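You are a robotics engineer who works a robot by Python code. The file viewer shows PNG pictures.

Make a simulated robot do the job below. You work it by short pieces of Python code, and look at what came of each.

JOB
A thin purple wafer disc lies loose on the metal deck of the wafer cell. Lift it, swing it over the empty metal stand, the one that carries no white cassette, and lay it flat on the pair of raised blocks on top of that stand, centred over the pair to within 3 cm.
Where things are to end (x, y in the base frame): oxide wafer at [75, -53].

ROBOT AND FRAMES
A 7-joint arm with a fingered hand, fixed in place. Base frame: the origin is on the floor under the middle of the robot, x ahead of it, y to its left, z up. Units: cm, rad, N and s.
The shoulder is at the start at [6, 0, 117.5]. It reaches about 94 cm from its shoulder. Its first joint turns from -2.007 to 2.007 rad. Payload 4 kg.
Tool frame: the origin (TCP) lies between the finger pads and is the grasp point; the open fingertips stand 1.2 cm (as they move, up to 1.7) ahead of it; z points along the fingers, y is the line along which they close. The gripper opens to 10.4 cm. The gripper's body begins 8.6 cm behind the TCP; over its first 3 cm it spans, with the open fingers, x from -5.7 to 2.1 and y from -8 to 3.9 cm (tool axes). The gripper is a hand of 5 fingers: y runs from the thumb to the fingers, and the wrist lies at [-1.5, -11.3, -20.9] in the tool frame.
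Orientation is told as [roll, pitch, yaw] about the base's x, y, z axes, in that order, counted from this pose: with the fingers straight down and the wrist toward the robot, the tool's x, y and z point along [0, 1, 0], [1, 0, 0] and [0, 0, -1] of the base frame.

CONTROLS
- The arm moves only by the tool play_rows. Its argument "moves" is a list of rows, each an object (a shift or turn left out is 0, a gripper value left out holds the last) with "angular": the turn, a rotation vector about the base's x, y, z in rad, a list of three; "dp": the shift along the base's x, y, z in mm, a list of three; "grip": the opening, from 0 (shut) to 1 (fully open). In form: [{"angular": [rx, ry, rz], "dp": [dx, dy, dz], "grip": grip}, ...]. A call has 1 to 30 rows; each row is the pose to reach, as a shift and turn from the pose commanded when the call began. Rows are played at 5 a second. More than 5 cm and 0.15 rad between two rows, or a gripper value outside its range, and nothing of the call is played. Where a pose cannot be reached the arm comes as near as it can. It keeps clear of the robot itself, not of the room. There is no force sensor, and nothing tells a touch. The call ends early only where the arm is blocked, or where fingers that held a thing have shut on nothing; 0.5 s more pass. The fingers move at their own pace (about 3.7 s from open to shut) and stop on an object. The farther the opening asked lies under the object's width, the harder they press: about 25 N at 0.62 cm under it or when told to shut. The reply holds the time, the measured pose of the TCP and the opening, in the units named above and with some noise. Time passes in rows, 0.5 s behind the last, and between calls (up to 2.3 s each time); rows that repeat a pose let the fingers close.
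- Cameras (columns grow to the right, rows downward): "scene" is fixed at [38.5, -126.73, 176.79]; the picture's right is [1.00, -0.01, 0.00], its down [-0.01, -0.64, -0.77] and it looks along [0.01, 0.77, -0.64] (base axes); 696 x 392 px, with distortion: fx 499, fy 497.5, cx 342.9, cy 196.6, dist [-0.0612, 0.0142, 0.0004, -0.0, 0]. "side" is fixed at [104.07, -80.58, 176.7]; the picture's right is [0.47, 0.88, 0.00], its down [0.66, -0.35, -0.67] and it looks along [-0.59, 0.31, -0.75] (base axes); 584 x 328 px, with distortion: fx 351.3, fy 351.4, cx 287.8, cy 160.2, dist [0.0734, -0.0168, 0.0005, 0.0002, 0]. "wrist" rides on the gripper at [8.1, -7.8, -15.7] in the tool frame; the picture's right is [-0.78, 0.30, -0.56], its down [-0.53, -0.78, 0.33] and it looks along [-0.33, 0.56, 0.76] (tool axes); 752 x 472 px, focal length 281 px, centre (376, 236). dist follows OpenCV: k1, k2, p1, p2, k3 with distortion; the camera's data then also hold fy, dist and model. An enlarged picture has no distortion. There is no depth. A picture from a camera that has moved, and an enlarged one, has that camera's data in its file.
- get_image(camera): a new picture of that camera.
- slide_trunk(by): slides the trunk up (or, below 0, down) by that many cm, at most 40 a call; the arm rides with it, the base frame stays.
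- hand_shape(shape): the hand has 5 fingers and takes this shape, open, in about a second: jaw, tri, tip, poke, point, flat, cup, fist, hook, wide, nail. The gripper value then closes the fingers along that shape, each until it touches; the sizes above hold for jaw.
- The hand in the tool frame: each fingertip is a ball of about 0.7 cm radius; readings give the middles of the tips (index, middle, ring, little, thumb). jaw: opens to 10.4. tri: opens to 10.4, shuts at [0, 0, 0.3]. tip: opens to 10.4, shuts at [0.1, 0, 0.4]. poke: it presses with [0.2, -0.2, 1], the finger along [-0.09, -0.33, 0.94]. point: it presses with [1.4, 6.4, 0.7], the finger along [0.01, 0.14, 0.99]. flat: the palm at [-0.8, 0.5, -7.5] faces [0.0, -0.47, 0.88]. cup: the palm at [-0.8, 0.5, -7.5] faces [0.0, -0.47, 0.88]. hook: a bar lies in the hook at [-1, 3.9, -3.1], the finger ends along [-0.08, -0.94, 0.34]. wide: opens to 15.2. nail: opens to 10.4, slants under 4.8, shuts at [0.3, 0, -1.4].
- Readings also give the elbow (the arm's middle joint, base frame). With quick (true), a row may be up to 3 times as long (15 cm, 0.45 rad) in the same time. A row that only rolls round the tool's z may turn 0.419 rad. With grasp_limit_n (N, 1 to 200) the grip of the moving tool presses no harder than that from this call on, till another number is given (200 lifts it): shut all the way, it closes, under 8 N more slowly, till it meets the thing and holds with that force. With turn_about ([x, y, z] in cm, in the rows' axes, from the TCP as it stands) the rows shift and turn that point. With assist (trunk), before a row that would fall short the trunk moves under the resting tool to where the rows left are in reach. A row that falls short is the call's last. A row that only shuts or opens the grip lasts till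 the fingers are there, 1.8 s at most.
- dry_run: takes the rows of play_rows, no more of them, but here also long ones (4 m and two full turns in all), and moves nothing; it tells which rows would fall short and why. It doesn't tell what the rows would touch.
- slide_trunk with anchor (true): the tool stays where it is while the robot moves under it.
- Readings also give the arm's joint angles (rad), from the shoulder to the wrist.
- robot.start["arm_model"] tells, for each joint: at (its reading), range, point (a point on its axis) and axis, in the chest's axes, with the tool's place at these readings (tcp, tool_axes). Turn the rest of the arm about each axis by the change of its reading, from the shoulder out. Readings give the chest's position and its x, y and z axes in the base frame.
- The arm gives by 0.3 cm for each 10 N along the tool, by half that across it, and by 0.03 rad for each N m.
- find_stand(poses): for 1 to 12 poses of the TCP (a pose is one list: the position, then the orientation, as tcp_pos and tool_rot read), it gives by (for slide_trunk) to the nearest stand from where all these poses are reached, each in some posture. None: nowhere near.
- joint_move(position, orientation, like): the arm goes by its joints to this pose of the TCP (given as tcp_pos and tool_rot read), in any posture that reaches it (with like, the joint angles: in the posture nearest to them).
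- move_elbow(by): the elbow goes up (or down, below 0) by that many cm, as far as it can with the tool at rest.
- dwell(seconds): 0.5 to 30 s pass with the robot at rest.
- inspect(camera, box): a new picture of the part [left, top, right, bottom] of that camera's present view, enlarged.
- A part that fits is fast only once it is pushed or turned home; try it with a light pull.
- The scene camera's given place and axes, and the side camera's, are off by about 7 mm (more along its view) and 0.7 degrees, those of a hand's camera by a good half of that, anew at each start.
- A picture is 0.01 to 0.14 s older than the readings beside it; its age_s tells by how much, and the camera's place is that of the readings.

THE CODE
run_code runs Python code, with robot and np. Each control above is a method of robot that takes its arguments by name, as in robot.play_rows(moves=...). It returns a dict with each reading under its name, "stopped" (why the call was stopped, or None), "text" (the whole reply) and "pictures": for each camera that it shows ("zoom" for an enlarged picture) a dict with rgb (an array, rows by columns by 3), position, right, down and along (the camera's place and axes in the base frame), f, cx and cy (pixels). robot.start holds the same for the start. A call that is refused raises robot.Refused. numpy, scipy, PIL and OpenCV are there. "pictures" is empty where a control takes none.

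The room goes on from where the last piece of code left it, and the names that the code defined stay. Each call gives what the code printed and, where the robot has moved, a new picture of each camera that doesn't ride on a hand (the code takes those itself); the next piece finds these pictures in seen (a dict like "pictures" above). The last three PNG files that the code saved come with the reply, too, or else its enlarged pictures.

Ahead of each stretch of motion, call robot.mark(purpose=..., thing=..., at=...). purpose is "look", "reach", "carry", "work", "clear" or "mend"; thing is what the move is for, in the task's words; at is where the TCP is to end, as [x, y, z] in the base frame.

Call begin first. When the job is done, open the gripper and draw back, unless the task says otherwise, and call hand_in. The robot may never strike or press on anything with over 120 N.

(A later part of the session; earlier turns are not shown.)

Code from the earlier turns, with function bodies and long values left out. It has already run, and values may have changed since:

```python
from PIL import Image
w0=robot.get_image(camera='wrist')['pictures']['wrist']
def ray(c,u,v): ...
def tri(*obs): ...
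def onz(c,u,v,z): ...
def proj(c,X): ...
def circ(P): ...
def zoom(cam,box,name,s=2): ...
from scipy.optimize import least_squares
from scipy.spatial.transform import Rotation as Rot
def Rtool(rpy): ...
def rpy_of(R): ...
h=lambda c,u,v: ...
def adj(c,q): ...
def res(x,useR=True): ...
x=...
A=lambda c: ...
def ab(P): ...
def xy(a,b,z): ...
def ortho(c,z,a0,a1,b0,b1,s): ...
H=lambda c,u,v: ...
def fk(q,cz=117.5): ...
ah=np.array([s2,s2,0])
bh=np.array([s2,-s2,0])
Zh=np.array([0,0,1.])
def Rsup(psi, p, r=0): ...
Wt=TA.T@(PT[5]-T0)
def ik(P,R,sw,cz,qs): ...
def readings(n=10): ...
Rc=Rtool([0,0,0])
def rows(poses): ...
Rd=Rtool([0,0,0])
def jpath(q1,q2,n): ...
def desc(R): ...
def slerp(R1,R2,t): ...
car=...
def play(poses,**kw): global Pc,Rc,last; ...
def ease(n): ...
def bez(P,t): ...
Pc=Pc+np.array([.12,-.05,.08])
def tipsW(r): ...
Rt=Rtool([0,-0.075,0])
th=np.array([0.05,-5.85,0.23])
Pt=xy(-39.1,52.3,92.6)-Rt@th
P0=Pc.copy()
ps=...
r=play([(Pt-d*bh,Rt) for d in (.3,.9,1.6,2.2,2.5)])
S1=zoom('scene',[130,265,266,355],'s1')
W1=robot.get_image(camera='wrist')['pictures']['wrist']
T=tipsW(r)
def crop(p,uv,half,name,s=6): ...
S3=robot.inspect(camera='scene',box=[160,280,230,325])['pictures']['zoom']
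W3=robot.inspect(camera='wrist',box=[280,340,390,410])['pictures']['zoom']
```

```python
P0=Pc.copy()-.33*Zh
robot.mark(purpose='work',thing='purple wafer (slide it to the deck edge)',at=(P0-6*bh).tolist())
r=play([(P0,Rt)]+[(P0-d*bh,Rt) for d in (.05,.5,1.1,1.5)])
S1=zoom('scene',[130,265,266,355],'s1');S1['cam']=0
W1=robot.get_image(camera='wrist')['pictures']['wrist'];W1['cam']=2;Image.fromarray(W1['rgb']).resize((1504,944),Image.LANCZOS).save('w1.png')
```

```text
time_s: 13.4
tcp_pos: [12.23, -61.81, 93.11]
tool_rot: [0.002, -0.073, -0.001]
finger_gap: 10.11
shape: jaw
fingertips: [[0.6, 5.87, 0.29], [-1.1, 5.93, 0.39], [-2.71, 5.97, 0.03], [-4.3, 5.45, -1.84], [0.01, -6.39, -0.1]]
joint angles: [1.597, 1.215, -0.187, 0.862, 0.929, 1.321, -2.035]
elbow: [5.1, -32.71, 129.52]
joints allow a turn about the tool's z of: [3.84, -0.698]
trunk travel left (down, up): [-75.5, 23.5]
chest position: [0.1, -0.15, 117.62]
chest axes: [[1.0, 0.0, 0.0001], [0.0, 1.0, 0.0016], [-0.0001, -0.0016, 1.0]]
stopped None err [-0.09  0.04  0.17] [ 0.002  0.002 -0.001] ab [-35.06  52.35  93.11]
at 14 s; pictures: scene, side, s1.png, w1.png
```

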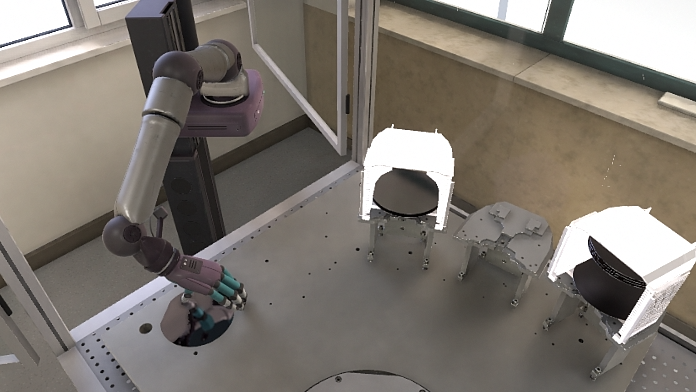

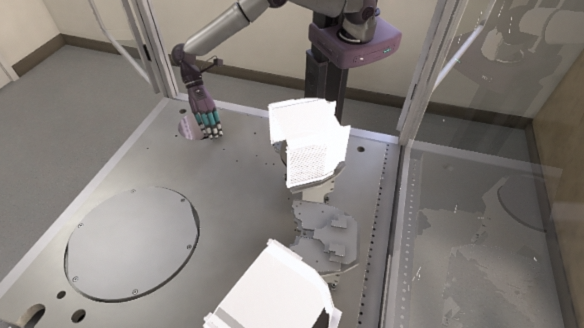

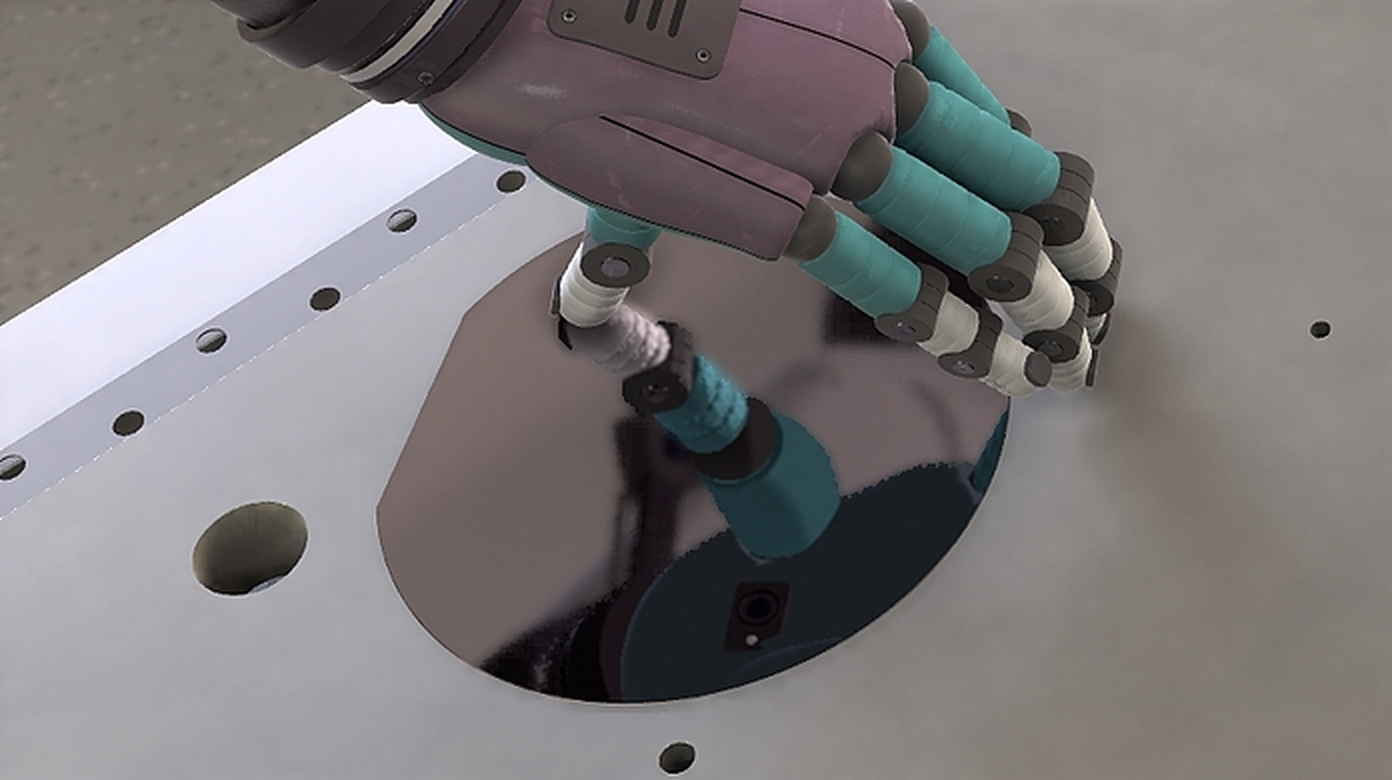

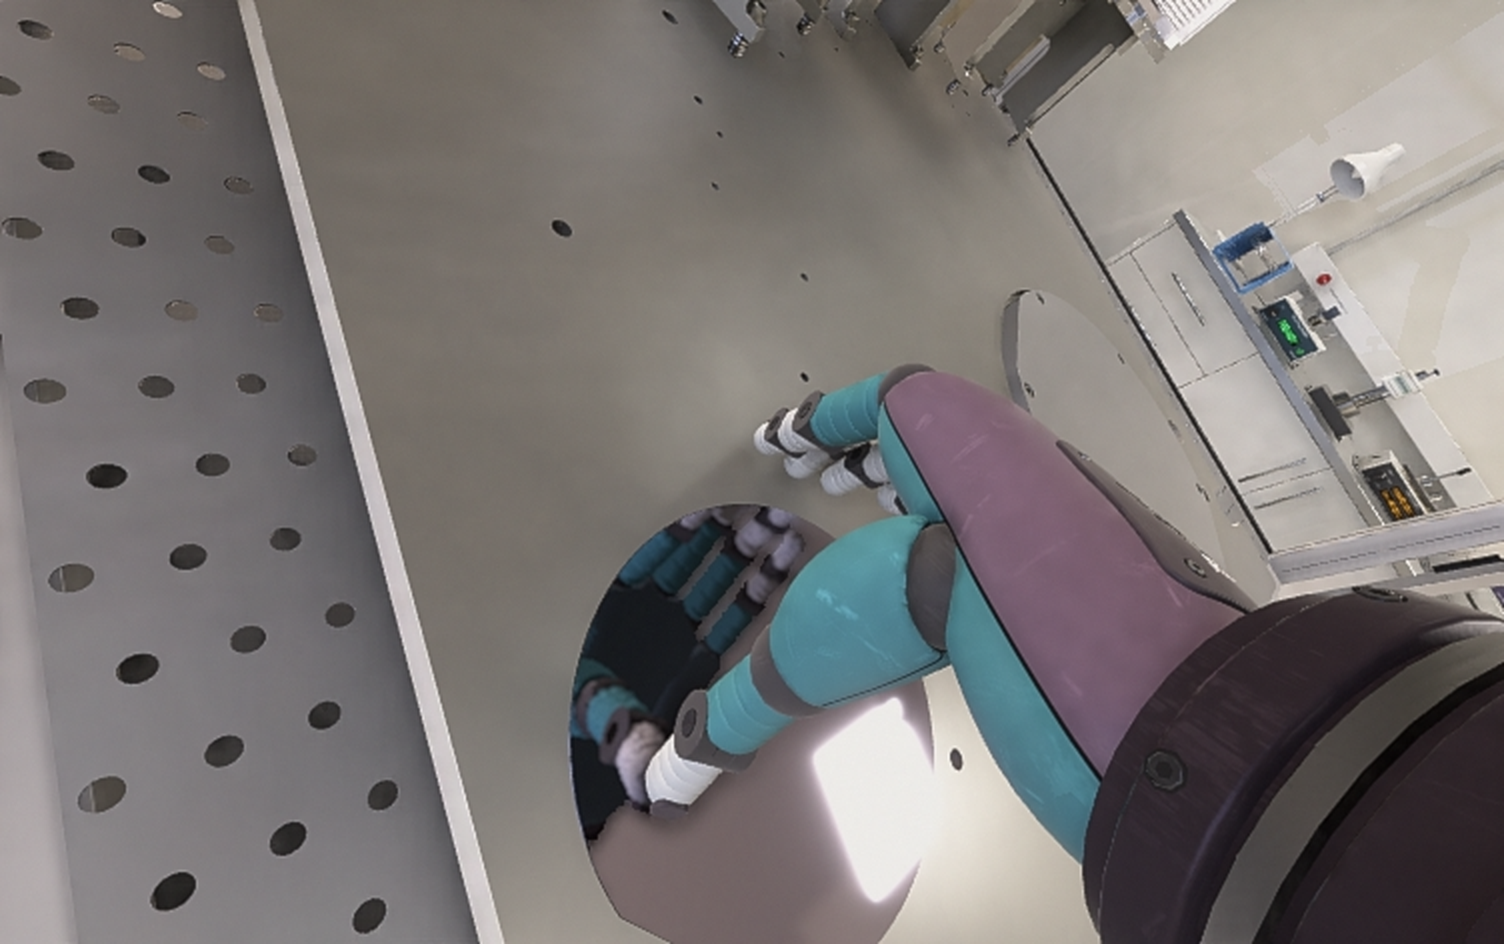

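```python
ZD=91.9
print(ab(circ([onz(A(S1),u/2,v/2,ZD) for u,v in((377,518),(466,313),(580,234),(1010,400),(930,575),(800,660),(610,702),(450,650))])[0]))
P0=Pc.copy();P1=P0+3.0*bh
robot.mark(purpose='work',thing='purple wafer (slide it to the deck edge)',at=(P1-6.6*bh).tolist())
ps=[(P0+.6*Zh,Rt),(P0+.9*Zh+.5*bh,Rt),(P0+1.0*Zh+1.6*bh,Rt),(P1+.85*Zh-.3*bh,Rt),(P1+.4*Zh,Rt),(P1,Rt)]+[(P1-6.6*t*bh,Rt) for t in ease(11)]
r=play(ps)
S1=zoom('scene',[110,250,246,340],'s1');S1['cam']=0
W1=robot.get_image(camera='wrist')['pictures']['wrist'];W1['cam']=2;Image.fromarray(W1['rgb']).resize((1504,944),Image.LANCZOS).save('w1.png')
```

```text
[-39.58  52.58]
time_s: 17.5
tcp_pos: [9.61, -59.15, 93.24]
tool_rot: [-0.002, -0.063, 0.003]
finger_gap: 9.4
shape: jaw
fingertips: [[0.6, 5.87, 0.29], [-1.1, 5.93, 0.39], [-2.71, 5.97, 0.03], [-4.26, 5.63, -1.8], [0.08, -5.7, 0.1]]
joint angles: [1.632, 1.143, -0.178, 1.0, 0.908, 1.295, -2.117]
elbow: [4.11, -31.83, 132.03]
joints allow a turn about the tool's z of: [1.571, -1.047]
trunk travel left (down, up): [-75.5, 23.5]
chest position: [0.08, -0.1, 117.63]
chest axes: [[1.0, -0.0001, 0.0003], [0.0001, 1.0, 0.0011], [-0.0003, -0.0011, 1.0]]
stopped None err [-0.17  0.16  0.3 ] [-0.002  0.012  0.003] ab [-35.03  48.62  93.24]
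at 19 s; pictures: scene, side, s1.png, w1.png
```

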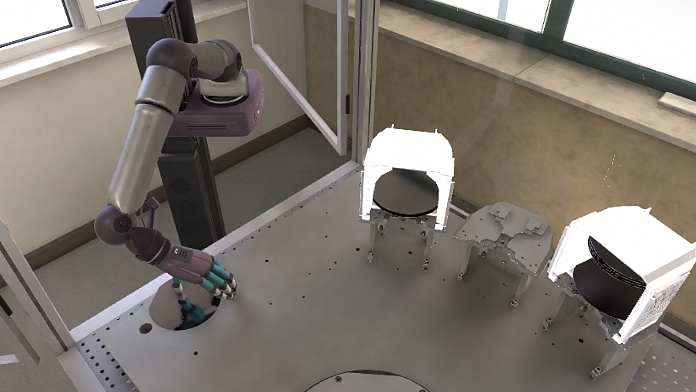

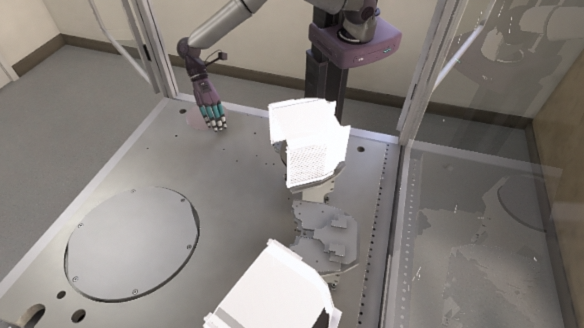

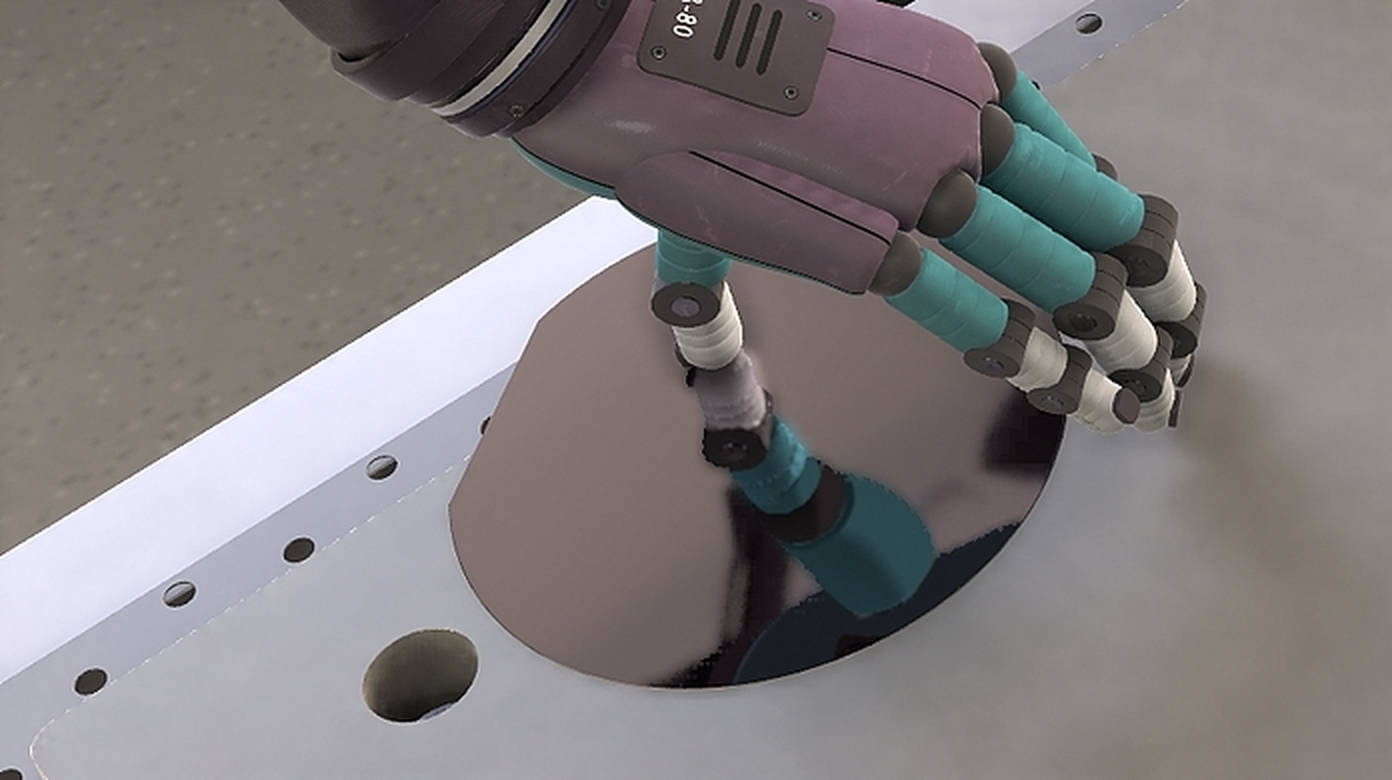

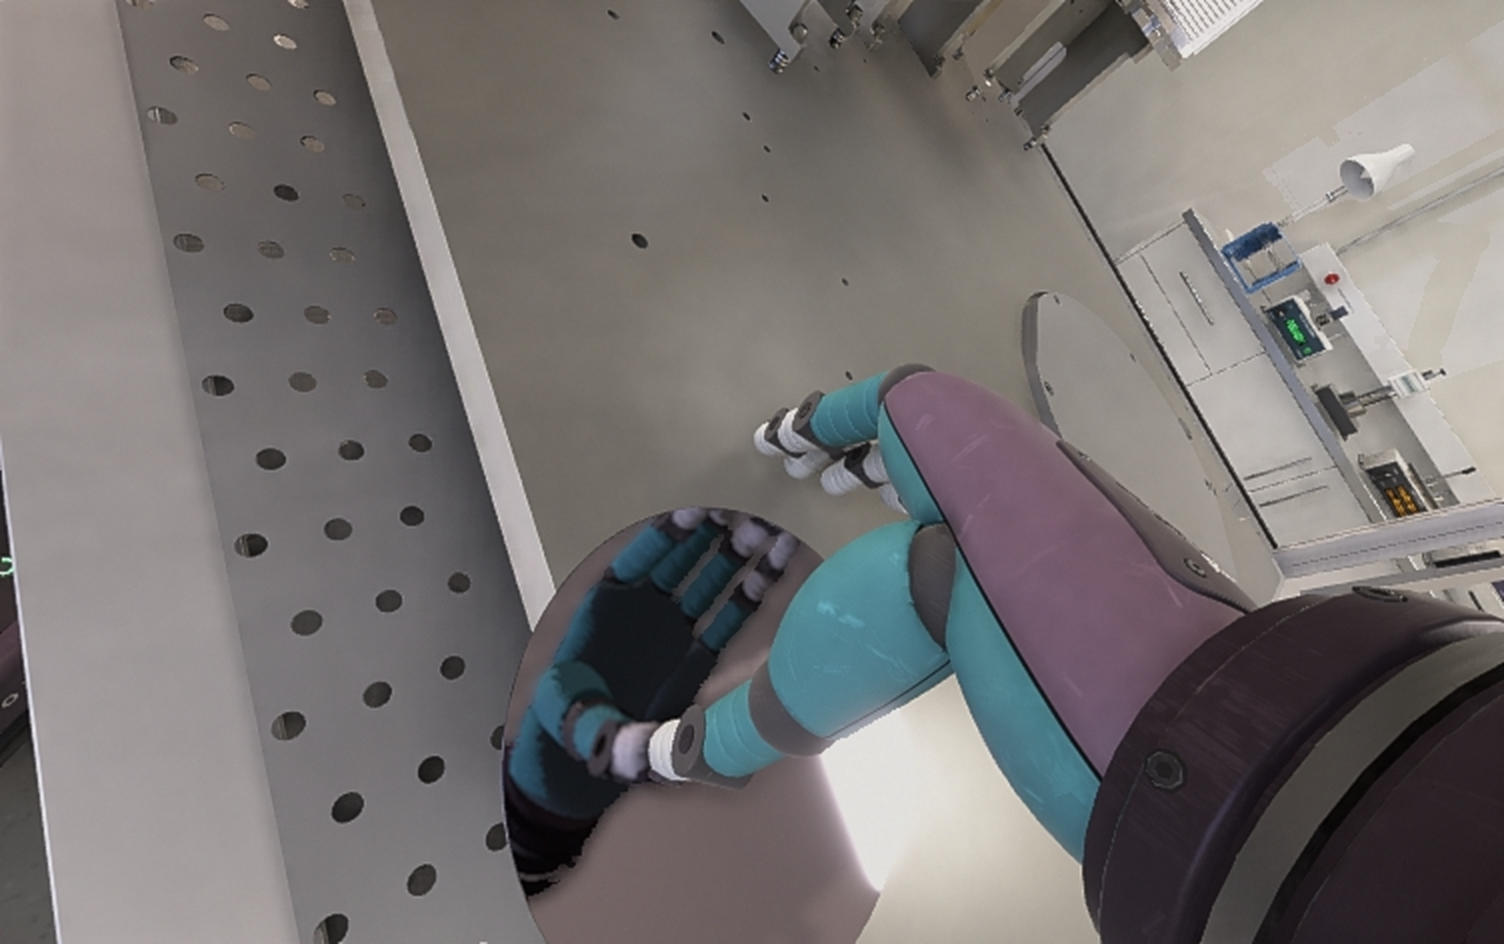

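```python
c=circ([onz(A(S1),u/2,v/2,91.75) for u,v in((449,508),(538,322),(654,243),(1064,425),(1020,525),(880,645),(700,688),(520,632))]);print(ab(c[0]),c)
print('edge',ab(onz(A(S1),465/2,458/2,91.7)),ab(onz(A(S1),1180/2,4/2,91.7)))
c=circ([onz(A(W1),u/2,v/2,92.05) for u,v in((712,507),(620,531),(555,592),(503,770),(536,930),(820,555),(880,890))]);print(ab(c[0]),c)
print('edge',ab(onz(A(W1),554/2,588/2,92)),ab(onz(A(W1),373/2,4/2,92)))
print(ab(tipsW(r)[4]))
```

```text
[-39.26  47.33] (array([  5.71, -61.23]), np.float64(7.51), array([ 0.06,  0.  ,  0.01, -0.05, -0.01,  0.1 , -0.  , -0.11]))
edge [-44.92  42.69  91.7 ] [-23.17  42.62  91.7 ]
[-39.37  47.19] (array([  5.53, -61.21]), np.float64(7.5), array([-0.01, -0.01,  0.01, -0.06,  0.05,  0.02, -0.02]))
edge [-33.32  42.59  92.  ] [-10.48  42.59  92.  ]
[-39.    44.56  92.78]
at 19 s; pictures: none, as the robot has not moved
```

```python
P0=Pc.copy()
robot.mark(purpose='work',thing='purple wafer (slide it to the deck edge)',at=(P0-1.2*bh).tolist())
r=play([(P0+t*(-1.2*bh+.08*Zh),Rt) for t in (.3,.7,1)])
S1=zoom('scene',[110,250,246,340],'s1');S1['cam']=0
W1=robot.get_image(camera='wrist')['pictures']['wrist'];W1['cam']=2;Image.fromarray(W1['rgb']).resize((1504,944),Image.LANCZOS).save('w1.png')
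```

```text
time_s: 20.9
tcp_pos: [9.02, -58.38, 93.22]
tool_rot: [-0.003, -0.066, 0.003]
finger_gap: 9.39
shape: jaw
fingertips: [[0.6, 5.87, 0.29], [-1.1, 5.93, 0.39], [-2.71, 5.97, 0.03], [-4.26, 5.63, -1.8], [0.0, -5.6, 0.1]]
joint angles: [1.644, 1.126, -0.178, 1.037, 0.906, 1.293, -2.142]
elbow: [3.83, -31.7, 132.87]
joints allow a turn about the tool's z of: [1.571, -1.222]
trunk travel left (down, up): [-75.5, 23.5]
chest position: [0.09, -0.11, 117.62]
chest axes: [[1.0, -0.0001, 0.0002], [0.0001, 1.0, 0.0012], [-0.0002, -0.0012, 1.0]]
stopped None err [0.09 0.08 0.2 ] [-0.003  0.009  0.003] ab [-34.9   47.66  93.22]
at 22 s; pictures: scene, side, s1.png, w1.png
```

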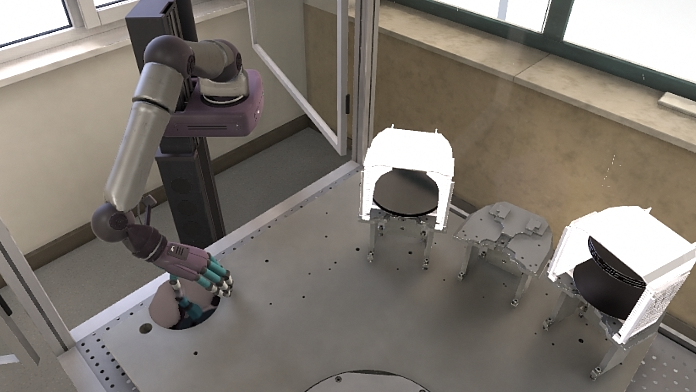

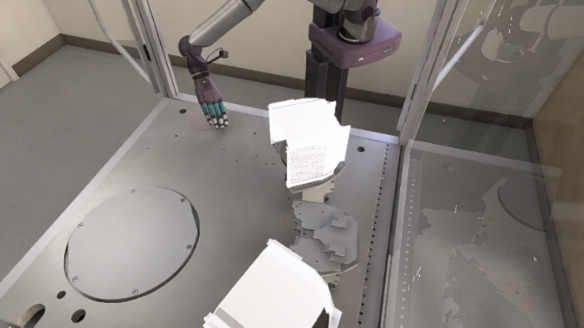

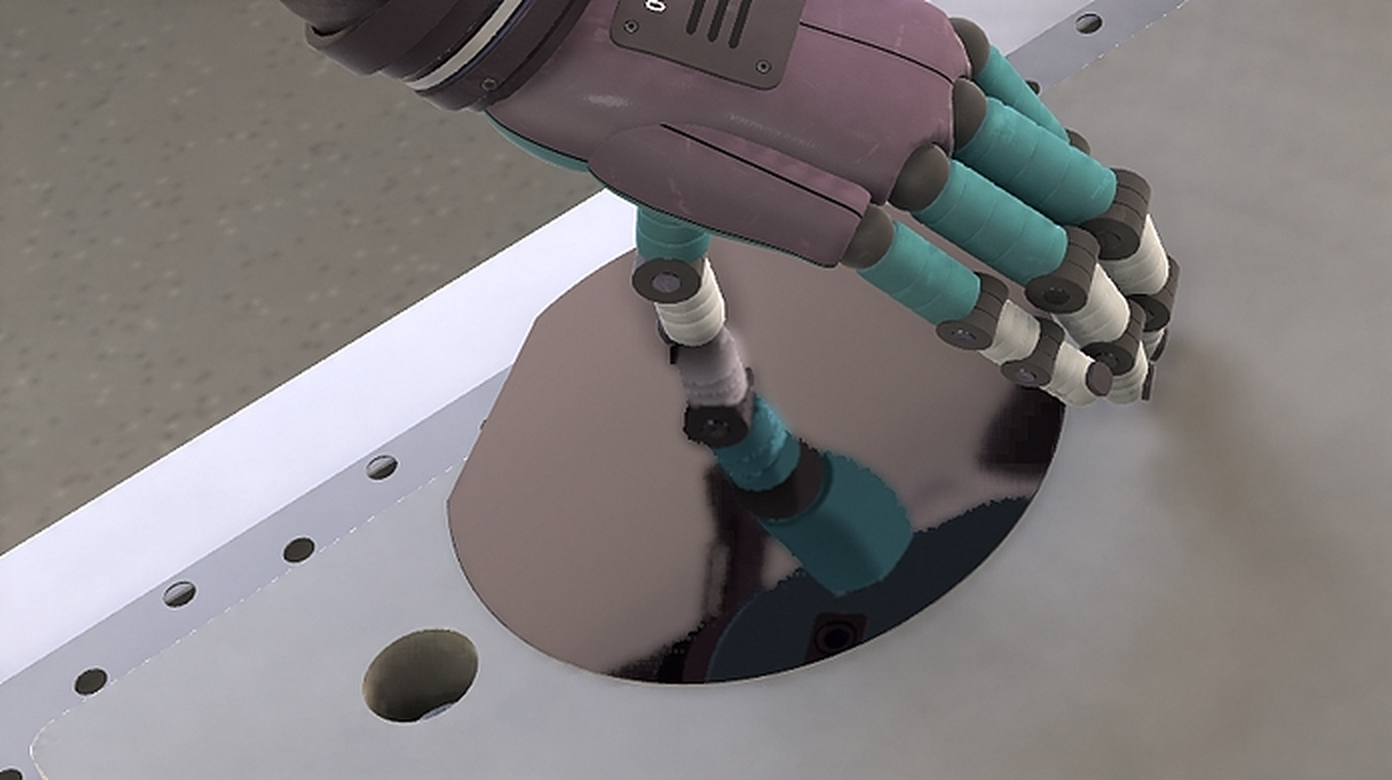

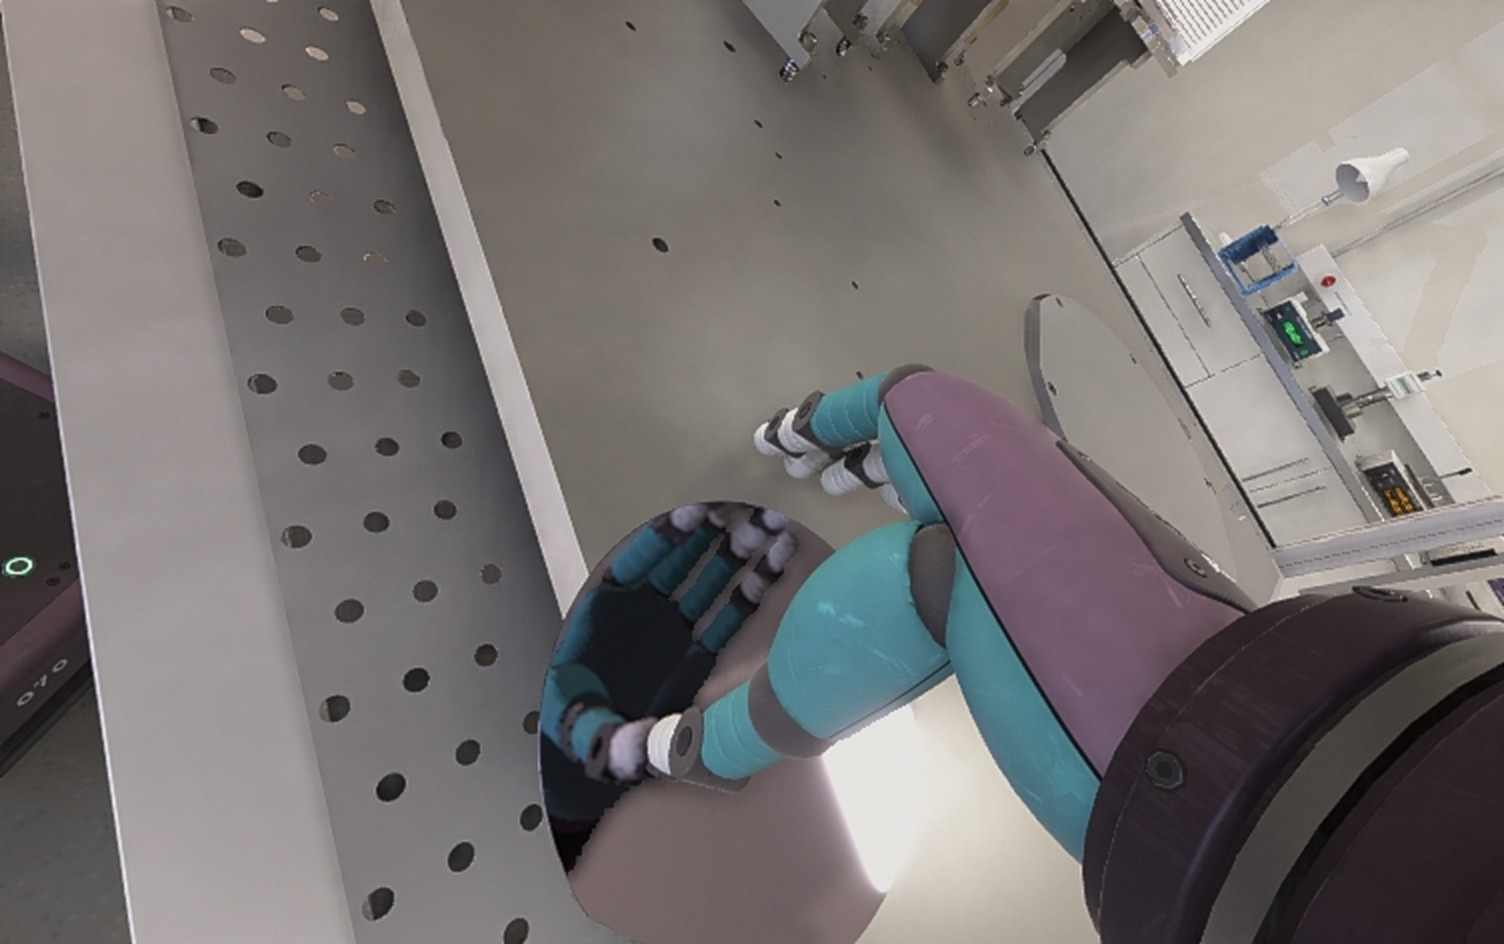

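```python
qn=np.array(r['joint angles']);CZ=117.6
Rpre=Rsup(12,8);Ppre=xy(-39.4,37.0,94.5)
qc=ik(Ppre,Rpre,.55,CZ,np.array([1.6,1.1,-.4,1.7,-1.28,-1.14,-2.6]));print(qc)
def handpts(g):
    w=5.2*g
    return np.array([[0,-w-1.6,1.1],[1.4,w+1.6,1.2],[-3.5,w+1.6,1],[-5.1,w+1.8,-.4],[-5.8,w+3,-4],[2.2,w+3,-3.5],[2.2,4,-8.6],[-5.8,4,-8.6],[-5.8,-2,-10],[9.6,-7.8,-15.7]])
ts=np.linspace(0,1,201);Rl=[fk(qn+(qc[0]-qn)*t,CZ)[1] for t in ts]
e0=Rot.from_matrix(Rc@Rl[0].T).as_rotvec();Rl=[Rot.from_rotvec(e0*(1-t)).as_matrix()@R for t,R in zip(ts,Rl)]
arc=np.r_[0,np.cumsum([Rot.from_matrix(b@a.T).magnitude() for a,b in zip(Rl,Rl[1:])])];print(arc[-1])
w=np.r_[.0,.45,.85,np.ones(25),.8,.4];sN=np.cumsum(w)/w.sum();print(arc[-1]/w.sum())
P0=Pc+1.0*Zh
turn=[]
for s in sN:
    t=np.interp(s*arc[-1],arc,ts);i=min(199,int(t*200));R=slerp(Rl[i],Rl[i+1],t*200-i)
    P=bez([P0,P0+5*Zh-5*ah-4*bh,xy(-48,33,99),Ppre],s);g=max(.25,1-1.2*s)
    turn.append((P,R,g))
turn[-1]=(Ppre,Rpre,.25)
for P,R,g in turn[::2]: 
    Hh=handpts(min(1,g+.15))@R.T+P;print(ab(P),desc(R),round(g,2),'low',ab(Hh[Hh[:,2].argmin()]),'wrist',ab(P+R@Wt))
Rp=Rsup(12,0)
rest=[(xy(-39.3,37.5,92),Rsup(12,5)),(xy(-38.6,41,92),Rp),(xy(-38.6,41,100),Rp)]
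print(robot.dry_run(moves=rows(turn))['text'])
print(robot.dry_run(moves=rows(turn[1::2]+rest+car))['text'])
```

```text
(array([ 1.63054257,  1.08164474, -0.62097499,  1.59176995, -1.5906812 ,
       -1.28380437, -2.46022476]), np.float64(9.805347195809612e-06), np.float64(48.971616187585646))
3.5465352165878112
0.1289649169668295
[-35.02  47.65  94.02] [ 45.   85.7 180. ] 1.0 low [-39.76  42.91  92.41] wrist [-45.19  39.61 114.03]
[-35.75  47.04  94.69] [-111.9   84.5  -22.8] 0.94 low [-30.07  50.78  92.85] wrist [-42.96  40.9  116.57]
[-36.92  45.96  95.6 ] [-116.4   69.9  -16.4] 0.86 low [-31.73  49.18  92.1 ] wrist [-39.2   42.86 119.13]
[-38.11  44.75  96.35] [-113.9   55.6  -15. ] 0.77 low [-33.93  46.93  91.68] wrist [-35.26  44.39 120.02]
[-39.27  43.46  96.95] [-109.5   42.   -13.3] 0.68 low [-36.27  44.52  91.62] wrist [-31.42  45.02 119.41]
[-40.36  42.13  97.39] [-103.4   29.5  -10.8] 0.59 low [-38.59  42.19  91.89] wrist [-27.98  44.42 117.64]
[-41.34  40.83  97.68] [-95.5  18.6  -7.3] 0.51 low [-40.77  40.12  92.41] wrist [-25.23  42.43 115.18]
[-42.15  39.59  97.81] [-85.6   9.7  -2.7] 0.42 low [-37.84  37.34  92.43] wrist [-23.44  39.12 112.57]
[-42.77  38.47  97.8 ] [-73.9   3.5   2.5] 0.33 low [-37.05  42.6   92.29] wrist [-22.81  34.77 110.3 ]
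[-43.13  37.51  97.63] [-60.6   0.2   7.6] 0.25 low [-37.14  39.95  91.84] wrist [-23.46  29.87 108.73]
[-43.19  36.76  97.32] [-46.4  -0.3  11.7] 0.25 low [-37.11  37.39  91.14] wrist [-25.4   25.05 108.02]
[-42.91  36.28  96.85] [-31.9   1.5  13.6] 0.25 low [-36.94  35.09  90.66] wrist [-28.5   20.96 108.07]
[-42.25  36.12  96.25] [-17.4   4.4  12.5] 0.25 low [-36.56  33.22  90.35] wrist [-32.51  18.17 108.55]
[-41.16  36.31  95.49] [-3.1  7.   8.2] 0.25 low [-35.89  31.91  90.17] wrist [-37.    17.08 108.96]
[-39.76  36.83  94.69] [9.3 8.  1.7] 0.25 low [-34.96  31.29  90.05] wrist [-41.05  17.65 108.79]
every row is in reach
fingertips at the last pose, as now bent (base frame): [[-2.5, -54.1, 88.6], [-1.5, -52.7, 88.6], [-1.0, -51.2, 88.5], [-1.5, -48.9, 89.2], [-1.1, -54.5, 100.0]]
every row is in reach
fingertips at the last pose, as now bent (base frame): [[71.0, -44.4, 106.3], [72.4, -43.5, 106.3], [73.5, -42.3, 106.3], [73.9, -40.1, 107.3], [73.4, -47.2, 117.2]]
at 25 s; pictures: scene, side
```

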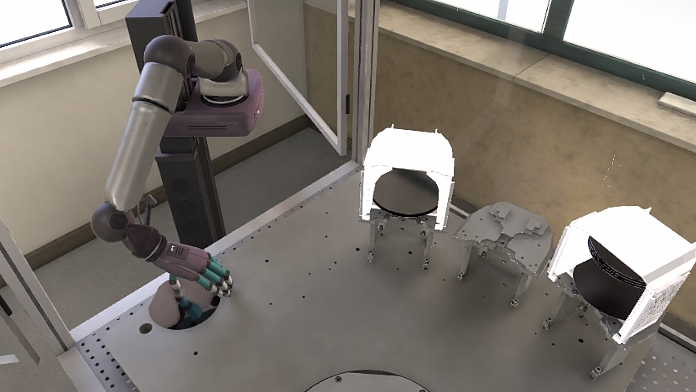

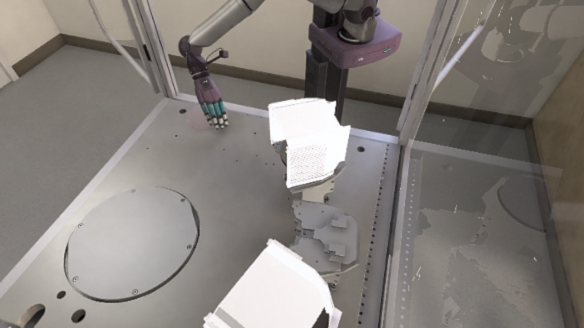

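```python
Ppre=xy(-39.4,37.0,95.6)
w=np.r_[.0,.3,.7,np.ones(25),.8,.4];sN=np.cumsum(w)/w.sum()
turn=[]
for s in sN:
    t=np.interp(s*arc[-1],arc,ts);i=min(199,int(t*200));R=slerp(Rl[i],Rl[i+1],t*200-i)
    P=bez([P0,P0+12*Zh-4*ah-3*bh,xy(-48,33,101),Ppre],s);g=max(.25,1-1.4*s)
    turn.append((P,R,g))
turn[-1]=(Ppre,Rpre,.25)
lows=[ab((handpts(min(1,g+.15))@R.T+P)[(handpts(min(1,g+.15))@R.T+P)[:,2].argmin()])[2] for P,R,g in turn];print(np.array(lows))
d=robot.dry_run(moves=rows(turn))['text'];d2=robot.dry_run(moves=rows(turn[1::2]+rest+car))['text'];print(d,d2)
if d.startswith('every') and d2.startswith('every') and min(lows[3:20])>93.3:
    robot.mark(purpose='reach',thing='purple wafer',at=xy(-38.6,41,92).tolist())
    r=play(turn)
    S1=zoom('scene',[70,215,246,340],'s1');S1['cam']=0
    W1=robot.get_image(camera='wrist')['pictures']['wrist'];W1['cam']=2;Image.fromarray(W1['rgb']).resize((1504,944),Image.LANCZOS).save('w1.png')
    D1=zoom('side',[150,60,260,140],'d1');D1['cam']=1
```

```text
[92.41 93.06 93.68 93.93 94.1  94.32 94.55 94.81 95.1  95.41 95.74 96.08
 96.42 96.51 96.48 96.48 96.12 95.48 94.87 94.3  93.76 93.27 92.84 92.45
 92.11 91.81 91.56 91.35 91.19 91.06]
every row is in reach
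fingertips at the last pose, as now bent (base frame): [[-2.5, -54.1, 89.7], [-1.5, -52.7, 89.7], [-1.0, -51.2, 89.6], [-1.5, -48.9, 90.3], [-1.0, -54.5, 101.1]] every row is in reach
fingertips at the last pose, as now bent (base frame): [[71.0, -44.4, 106.3], [72.4, -43.5, 106.3], [73.5, -42.3, 106.3], [73.9, -40.1, 107.3], [73.6, -47.3, 117.2]]
time_s: 34.3
tcp_pos: [-1.8, -53.84, 95.67]
tool_rot: [-0.008, 1.428, 2.556]
finger_gap: 2.66
shape: jaw
fingertips: [[0.57, 2.0, 0.44], [-1.07, 2.0, 0.38], [-2.72, 2.14, -0.04], [-4.18, 2.34, -1.32], [0.0, -2.14, 0.27]]
joint angles: [1.501, 1.148, -0.827, 1.611, -1.466, -1.435, -2.445]
elbow: [8.08, -31.87, 131.93]
joints allow a turn about the tool's z of: [1.396, -1.047]
trunk travel left (down, up): [-75.5, 23.5]
chest position: [0.06, -0.11, 117.66]
chest axes: [[1.0, 0.0, 0.0004], [0.0, 1.0, 0.0013], [-0.0004, -0.0013, 1.0]]
stopped None err [-0.1   0.18  0.07] [ 0.003  0.002 -0.002] ab [-39.34  36.8   95.67]
at 34 s; pictures: scene, side, s1.png, w1.png, d1.png
```

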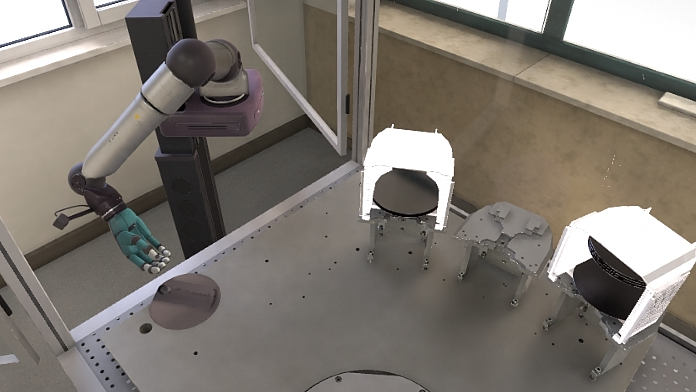

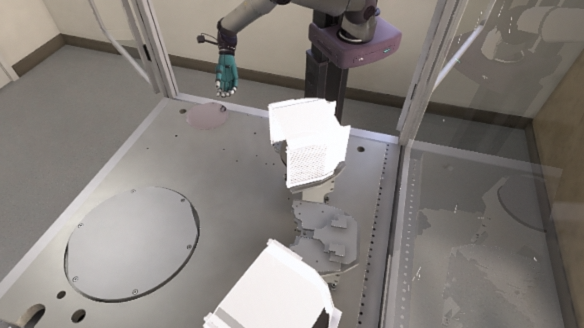

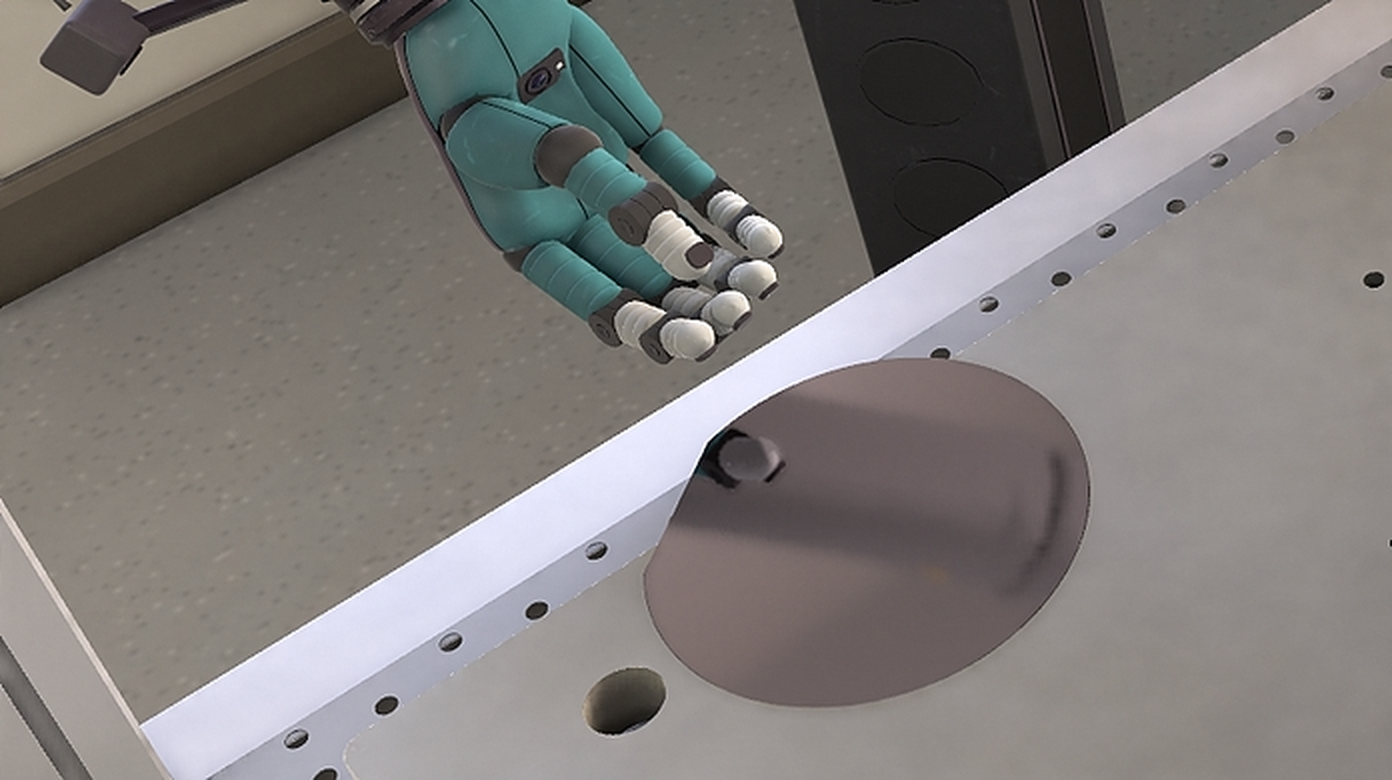

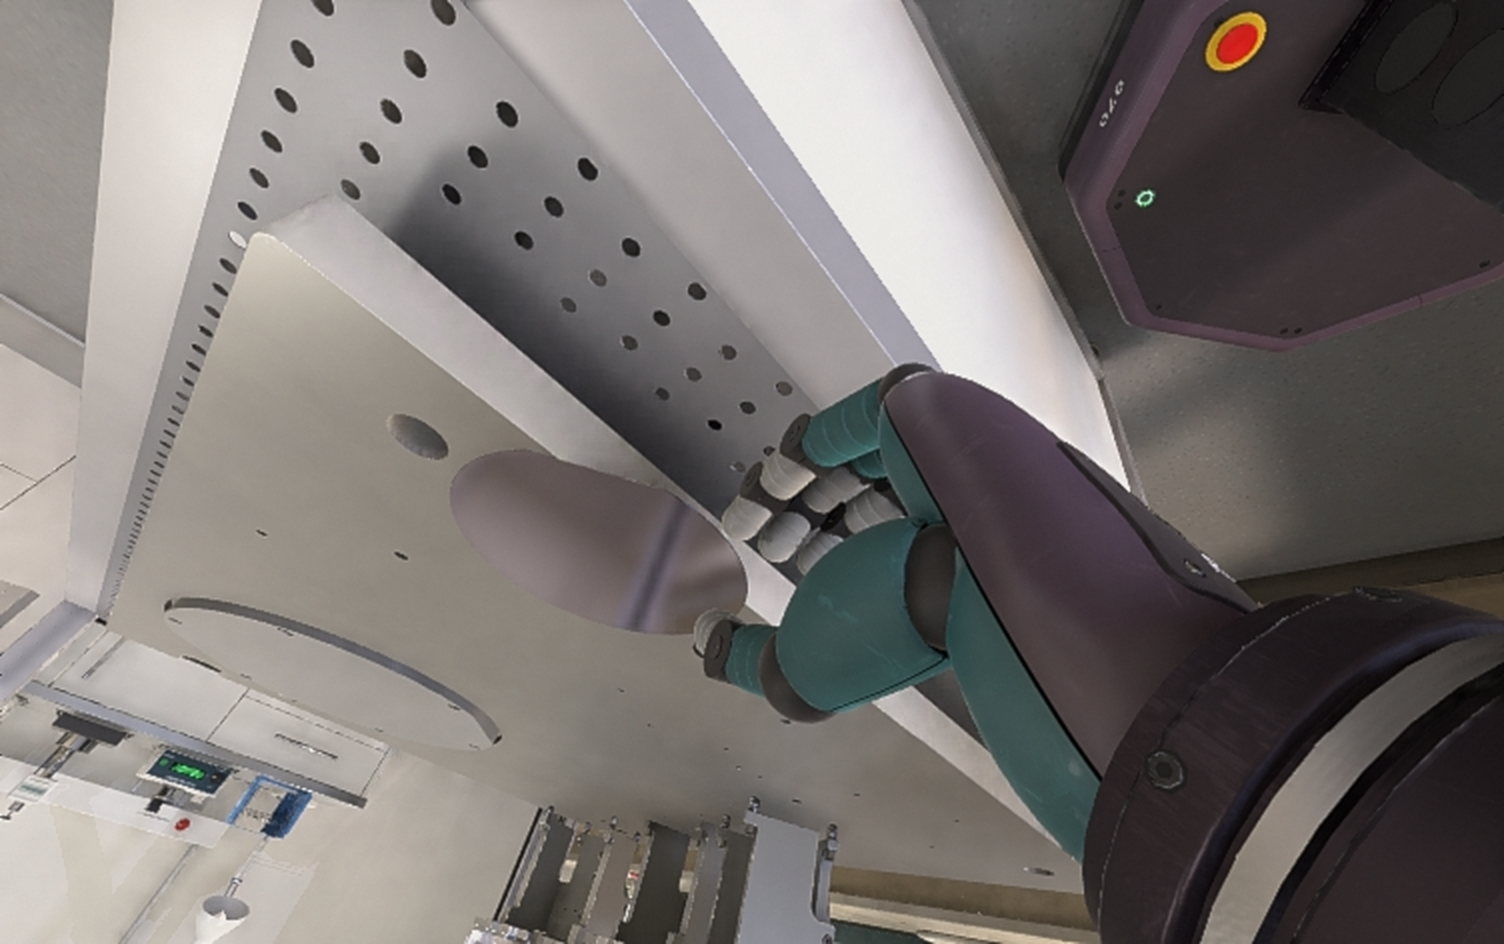

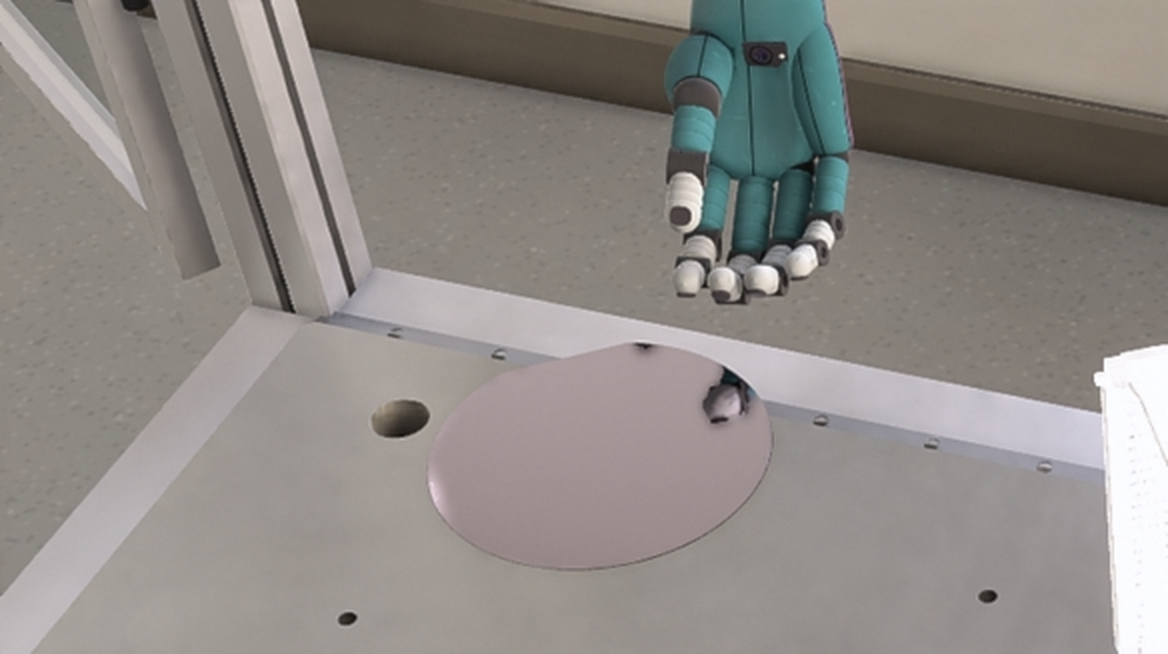

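```python
T=tipsW(r);print(proj(A(S1),T)*2,proj(A(D1),T)*2,proj(W1,T)*2)
tipobs=[(S1,T[0],(694,338)),(S1,T[1],(731,308)),(S1,T[2],(757,277)),(S1,T[3],(765,238)),(S1,T[4],(689,260)),(D1,T[0],(688,276)),(D1,T[1],(725,283)),(D1,T[2],(762,279)),(D1,T[3],(803,263)),(D1,T[4],(683,216))]
def res2(x):
    Q=x[:18].reshape(3,6);o=list(res(x))
    for c,X,uv in tipobs: o+=list((proj(adj(c,Q[c['cam']]),X)[0]-np.array(uv)/2)/2.5)
    o.append((x[18]-91.9)/.07);return np.array(o)
S=least_squares(res2,x,loss='soft_l1');x2=S.x;Q=x2[:18].reshape(3,6);print(S.cost,Q.round(3),x2[18:22].round(2),S.fun[-21:].round(1))
B=x2[22:-3].reshape(-1,2)[-9:-3];GOAL=B[[1,2,3,5]].mean(0);print('goal',GOAL,ab(GOAL))
def CM(c): return np.c_[c['right'],c['down'],c['along']]
def A(c):
    q=Q[c['cam']]
    if c['cam']==2: Rr=CM(c)@CM(w0).T;q=np.r_[Rr@q[:3],Rr@q[3:]]
    return adj(c,q)
ZD=x2[18]
for c,pp in((S1,((706,444),(645,575),(690,660),(815,706),(990,652),(1090,490),(1030,390),(920,358),(790,385))),(D1,((427,475),(470,540),(575,569),(710,530),(773,440),(735,368),(650,342))),(W1,((450,495),(515,450),(668,491),(747,580),(670,633),(550,601)))):
    k=circ([onz(A(c),u/2,v/2,ZD+.07) for u,v in pp]);print(ab(k[0]),k)
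print('edge',ab(onz(A(W1),556/2,457/2,ZD)),ab(onz(A(W1),272/2,237/2,ZD)),ab(onz(A(W1),1078/2,860/2,ZD)),ab(onz(A(S1),655/2,548/2,ZD)))
print('flat corner',ab(onz(A(S1),706/2,444/2,ZD+.07)))
```

```text
[[692.2417582  340.481675  ]
 [726.32546192 310.78115902]
 [753.38084191 278.95041275]
 [759.43315067 240.62576691]
 [684.81580155 257.2596965 ]] [[676.70290526 276.92930214]
 [712.22037103 277.92712121]
 [749.93553472 275.33984768]
 [786.94996533 259.82437718]
 [673.03565889 209.4140272 ]] [[744.30997307 524.28745426]
 [779.98364028 546.25803166]
 [821.21009928 562.10985954]
 [874.35305484 569.22406816]
 [721.72302604 639.26225225]]
17.261235447075013 [[-0.101 -0.677  0.106 -0.006 -0.003  0.008]
 [ 0.19  -0.098 -0.382 -0.004 -0.003 -0.001]
 [-0.221 -0.081  0.377 -0.004  0.001  0.   ]] [ 91.92  86.19 107.77 106.79] [ 0.5  0.  -0.1  0.1  0.1 -0.1 -0.3  0.1  0.  -1.  -0.4  0.7 -0.7 -0.5
 -0.6 -0.2 -1.4 -0.1 -0.1 -0.8  0.3]
goal [ 75.05892877 -53.00051093] [15.6  90.55]
[-39.46  47.37] (array([  5.59, -61.4 ]), np.float64(7.46), array([ 0.03,  0.02, -0.13,  0.02,  0.07,  0.03, -0.11, -0.03,  0.09]))
[-39.48  47.26] (array([  5.5 , -61.34]), np.float64(7.52), array([ 0.02, -0.05,  0.06, -0.03, -0.04,  0.08, -0.05]))
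[-39.26  47.6 ] (array([  5.9 , -61.42]), np.float64(7.57), array([ 0.06, -0.05, -0.  ,  0.01,  0.02, -0.04]))
edge [-44.94  43.3   91.92] [-56.14  43.4   91.92] [11.92 42.64 91.92] [-45.26  43.02  91.92]
flat corner [-41.71  40.22  91.99]
at 34 s; pictures: none, as the robot has not moved
```

```python
Pc=Pc+np.array([-.09,.1,.05])
Rp=Rsup(12,1.5);Pg=xy(-38.7,41.1,92.0)
robot.mark(purpose='reach',thing='purple wafer',at=Pg.tolist())
P0=Pc.copy()
r=play([(P0-d*Zh,Rpre) for d in (.4,.9,1.4)])
if abs(r['tcp_pos'][2]-Pc[2])<.25 and not r['stopped']:
    P0=Pc.copy();ps=[(bez([P0,xy(-39.3,37.1,91.8),xy(-39.2,38,92.0),Pg],t),slerp(Rpre,Rp,t)) for t in ease(11)]
    for P,R in ps: print(ab(P+R@np.array([.57,2,.44])),end=' ')
    r=play(ps)
S1=zoom('scene',[110,245,230,335],'s1');S1['cam']=0
W2=zoom('wrist',[220,190,470,380],'w2');W2['cam']=2
D1=zoom('side',[165,80,255,135],'d1');D1['cam']=1
```

```text
time_s: 35.5
tcp_pos: [-1.74, -53.89, 94.06]
tool_rot: [-0.008, 1.431, 2.561]
finger_gap: 2.66
shape: jaw
fingertips: [[0.57, 2.0, 0.44], [-1.07, 2.0, 0.38], [-2.72, 2.14, -0.04], [-4.18, 2.34, -1.32], [0.0, -2.14, 0.27]]
joint angles: [1.511, 1.18, -0.812, 1.599, -1.449, -1.428, -2.466]
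elbow: [7.83, -31.98, 130.74]
joints allow a turn about the tool's z of: [1.396, -1.047]
trunk travel left (down, up): [-75.5, 23.5]
chest position: [0.06, -0.12, 117.66]
chest axes: [[1.0, 0.0, 0.0004], [0.0, 1.0, 0.0013], [-0.0004, -0.0013, 1.0]]
stopped None err [ 0.05  0.03 -0.19] [ 0.001 -0.     0.003] ab [-39.34  36.88  94.06]
[-39.91  37.16  92.04] [-39.89  37.24  91.63] [-39.85  37.38  91.12] [-39.81  37.64  90.65] [-39.74  38.04  90.3 ] [-39.65  38.59  90.09] [-39.54  39.29  90.  ] [-39.42  40.07  89.98] [-39.3   40.82  89.98] [-39.21  41.38  89.99] [-39.18  41.6   89.99] time_s: 38.0
tcp_pos: [1.76, -56.42, 91.99]
tool_rot: [-0.008, 1.541, 2.565]
finger_gap: 2.66
shape: jaw
fingertips: [[0.57, 2.0, 0.44], [-1.07, 2.0, 0.38], [-2.72, 2.14, -0.04], [-4.18, 2.34, -1.32], [0.0, -2.14, 0.27]]
joint angles: [1.524, 1.246, -0.71, 1.536, -1.34, -1.417, -2.487]
elbow: [7.42, -33.18, 128.49]
joints allow a turn about the tool's z of: [1.396, -1.047]
trunk travel left (down, up): [-75.5, 23.5]
chest position: [0.07, -0.12, 117.66]
chest axes: [[1.0, 0.0, 0.0003], [0.0, 1.0, 0.0014], [-0.0003, -0.0014, 1.0]]
stopped None err [ 0.06  0.01 -0.01] [0.002 0.003 0.007] ab [-38.65  41.14  91.99]
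at 38 s; pictures: scene, side, s1.png, w2.png, d1.png
```

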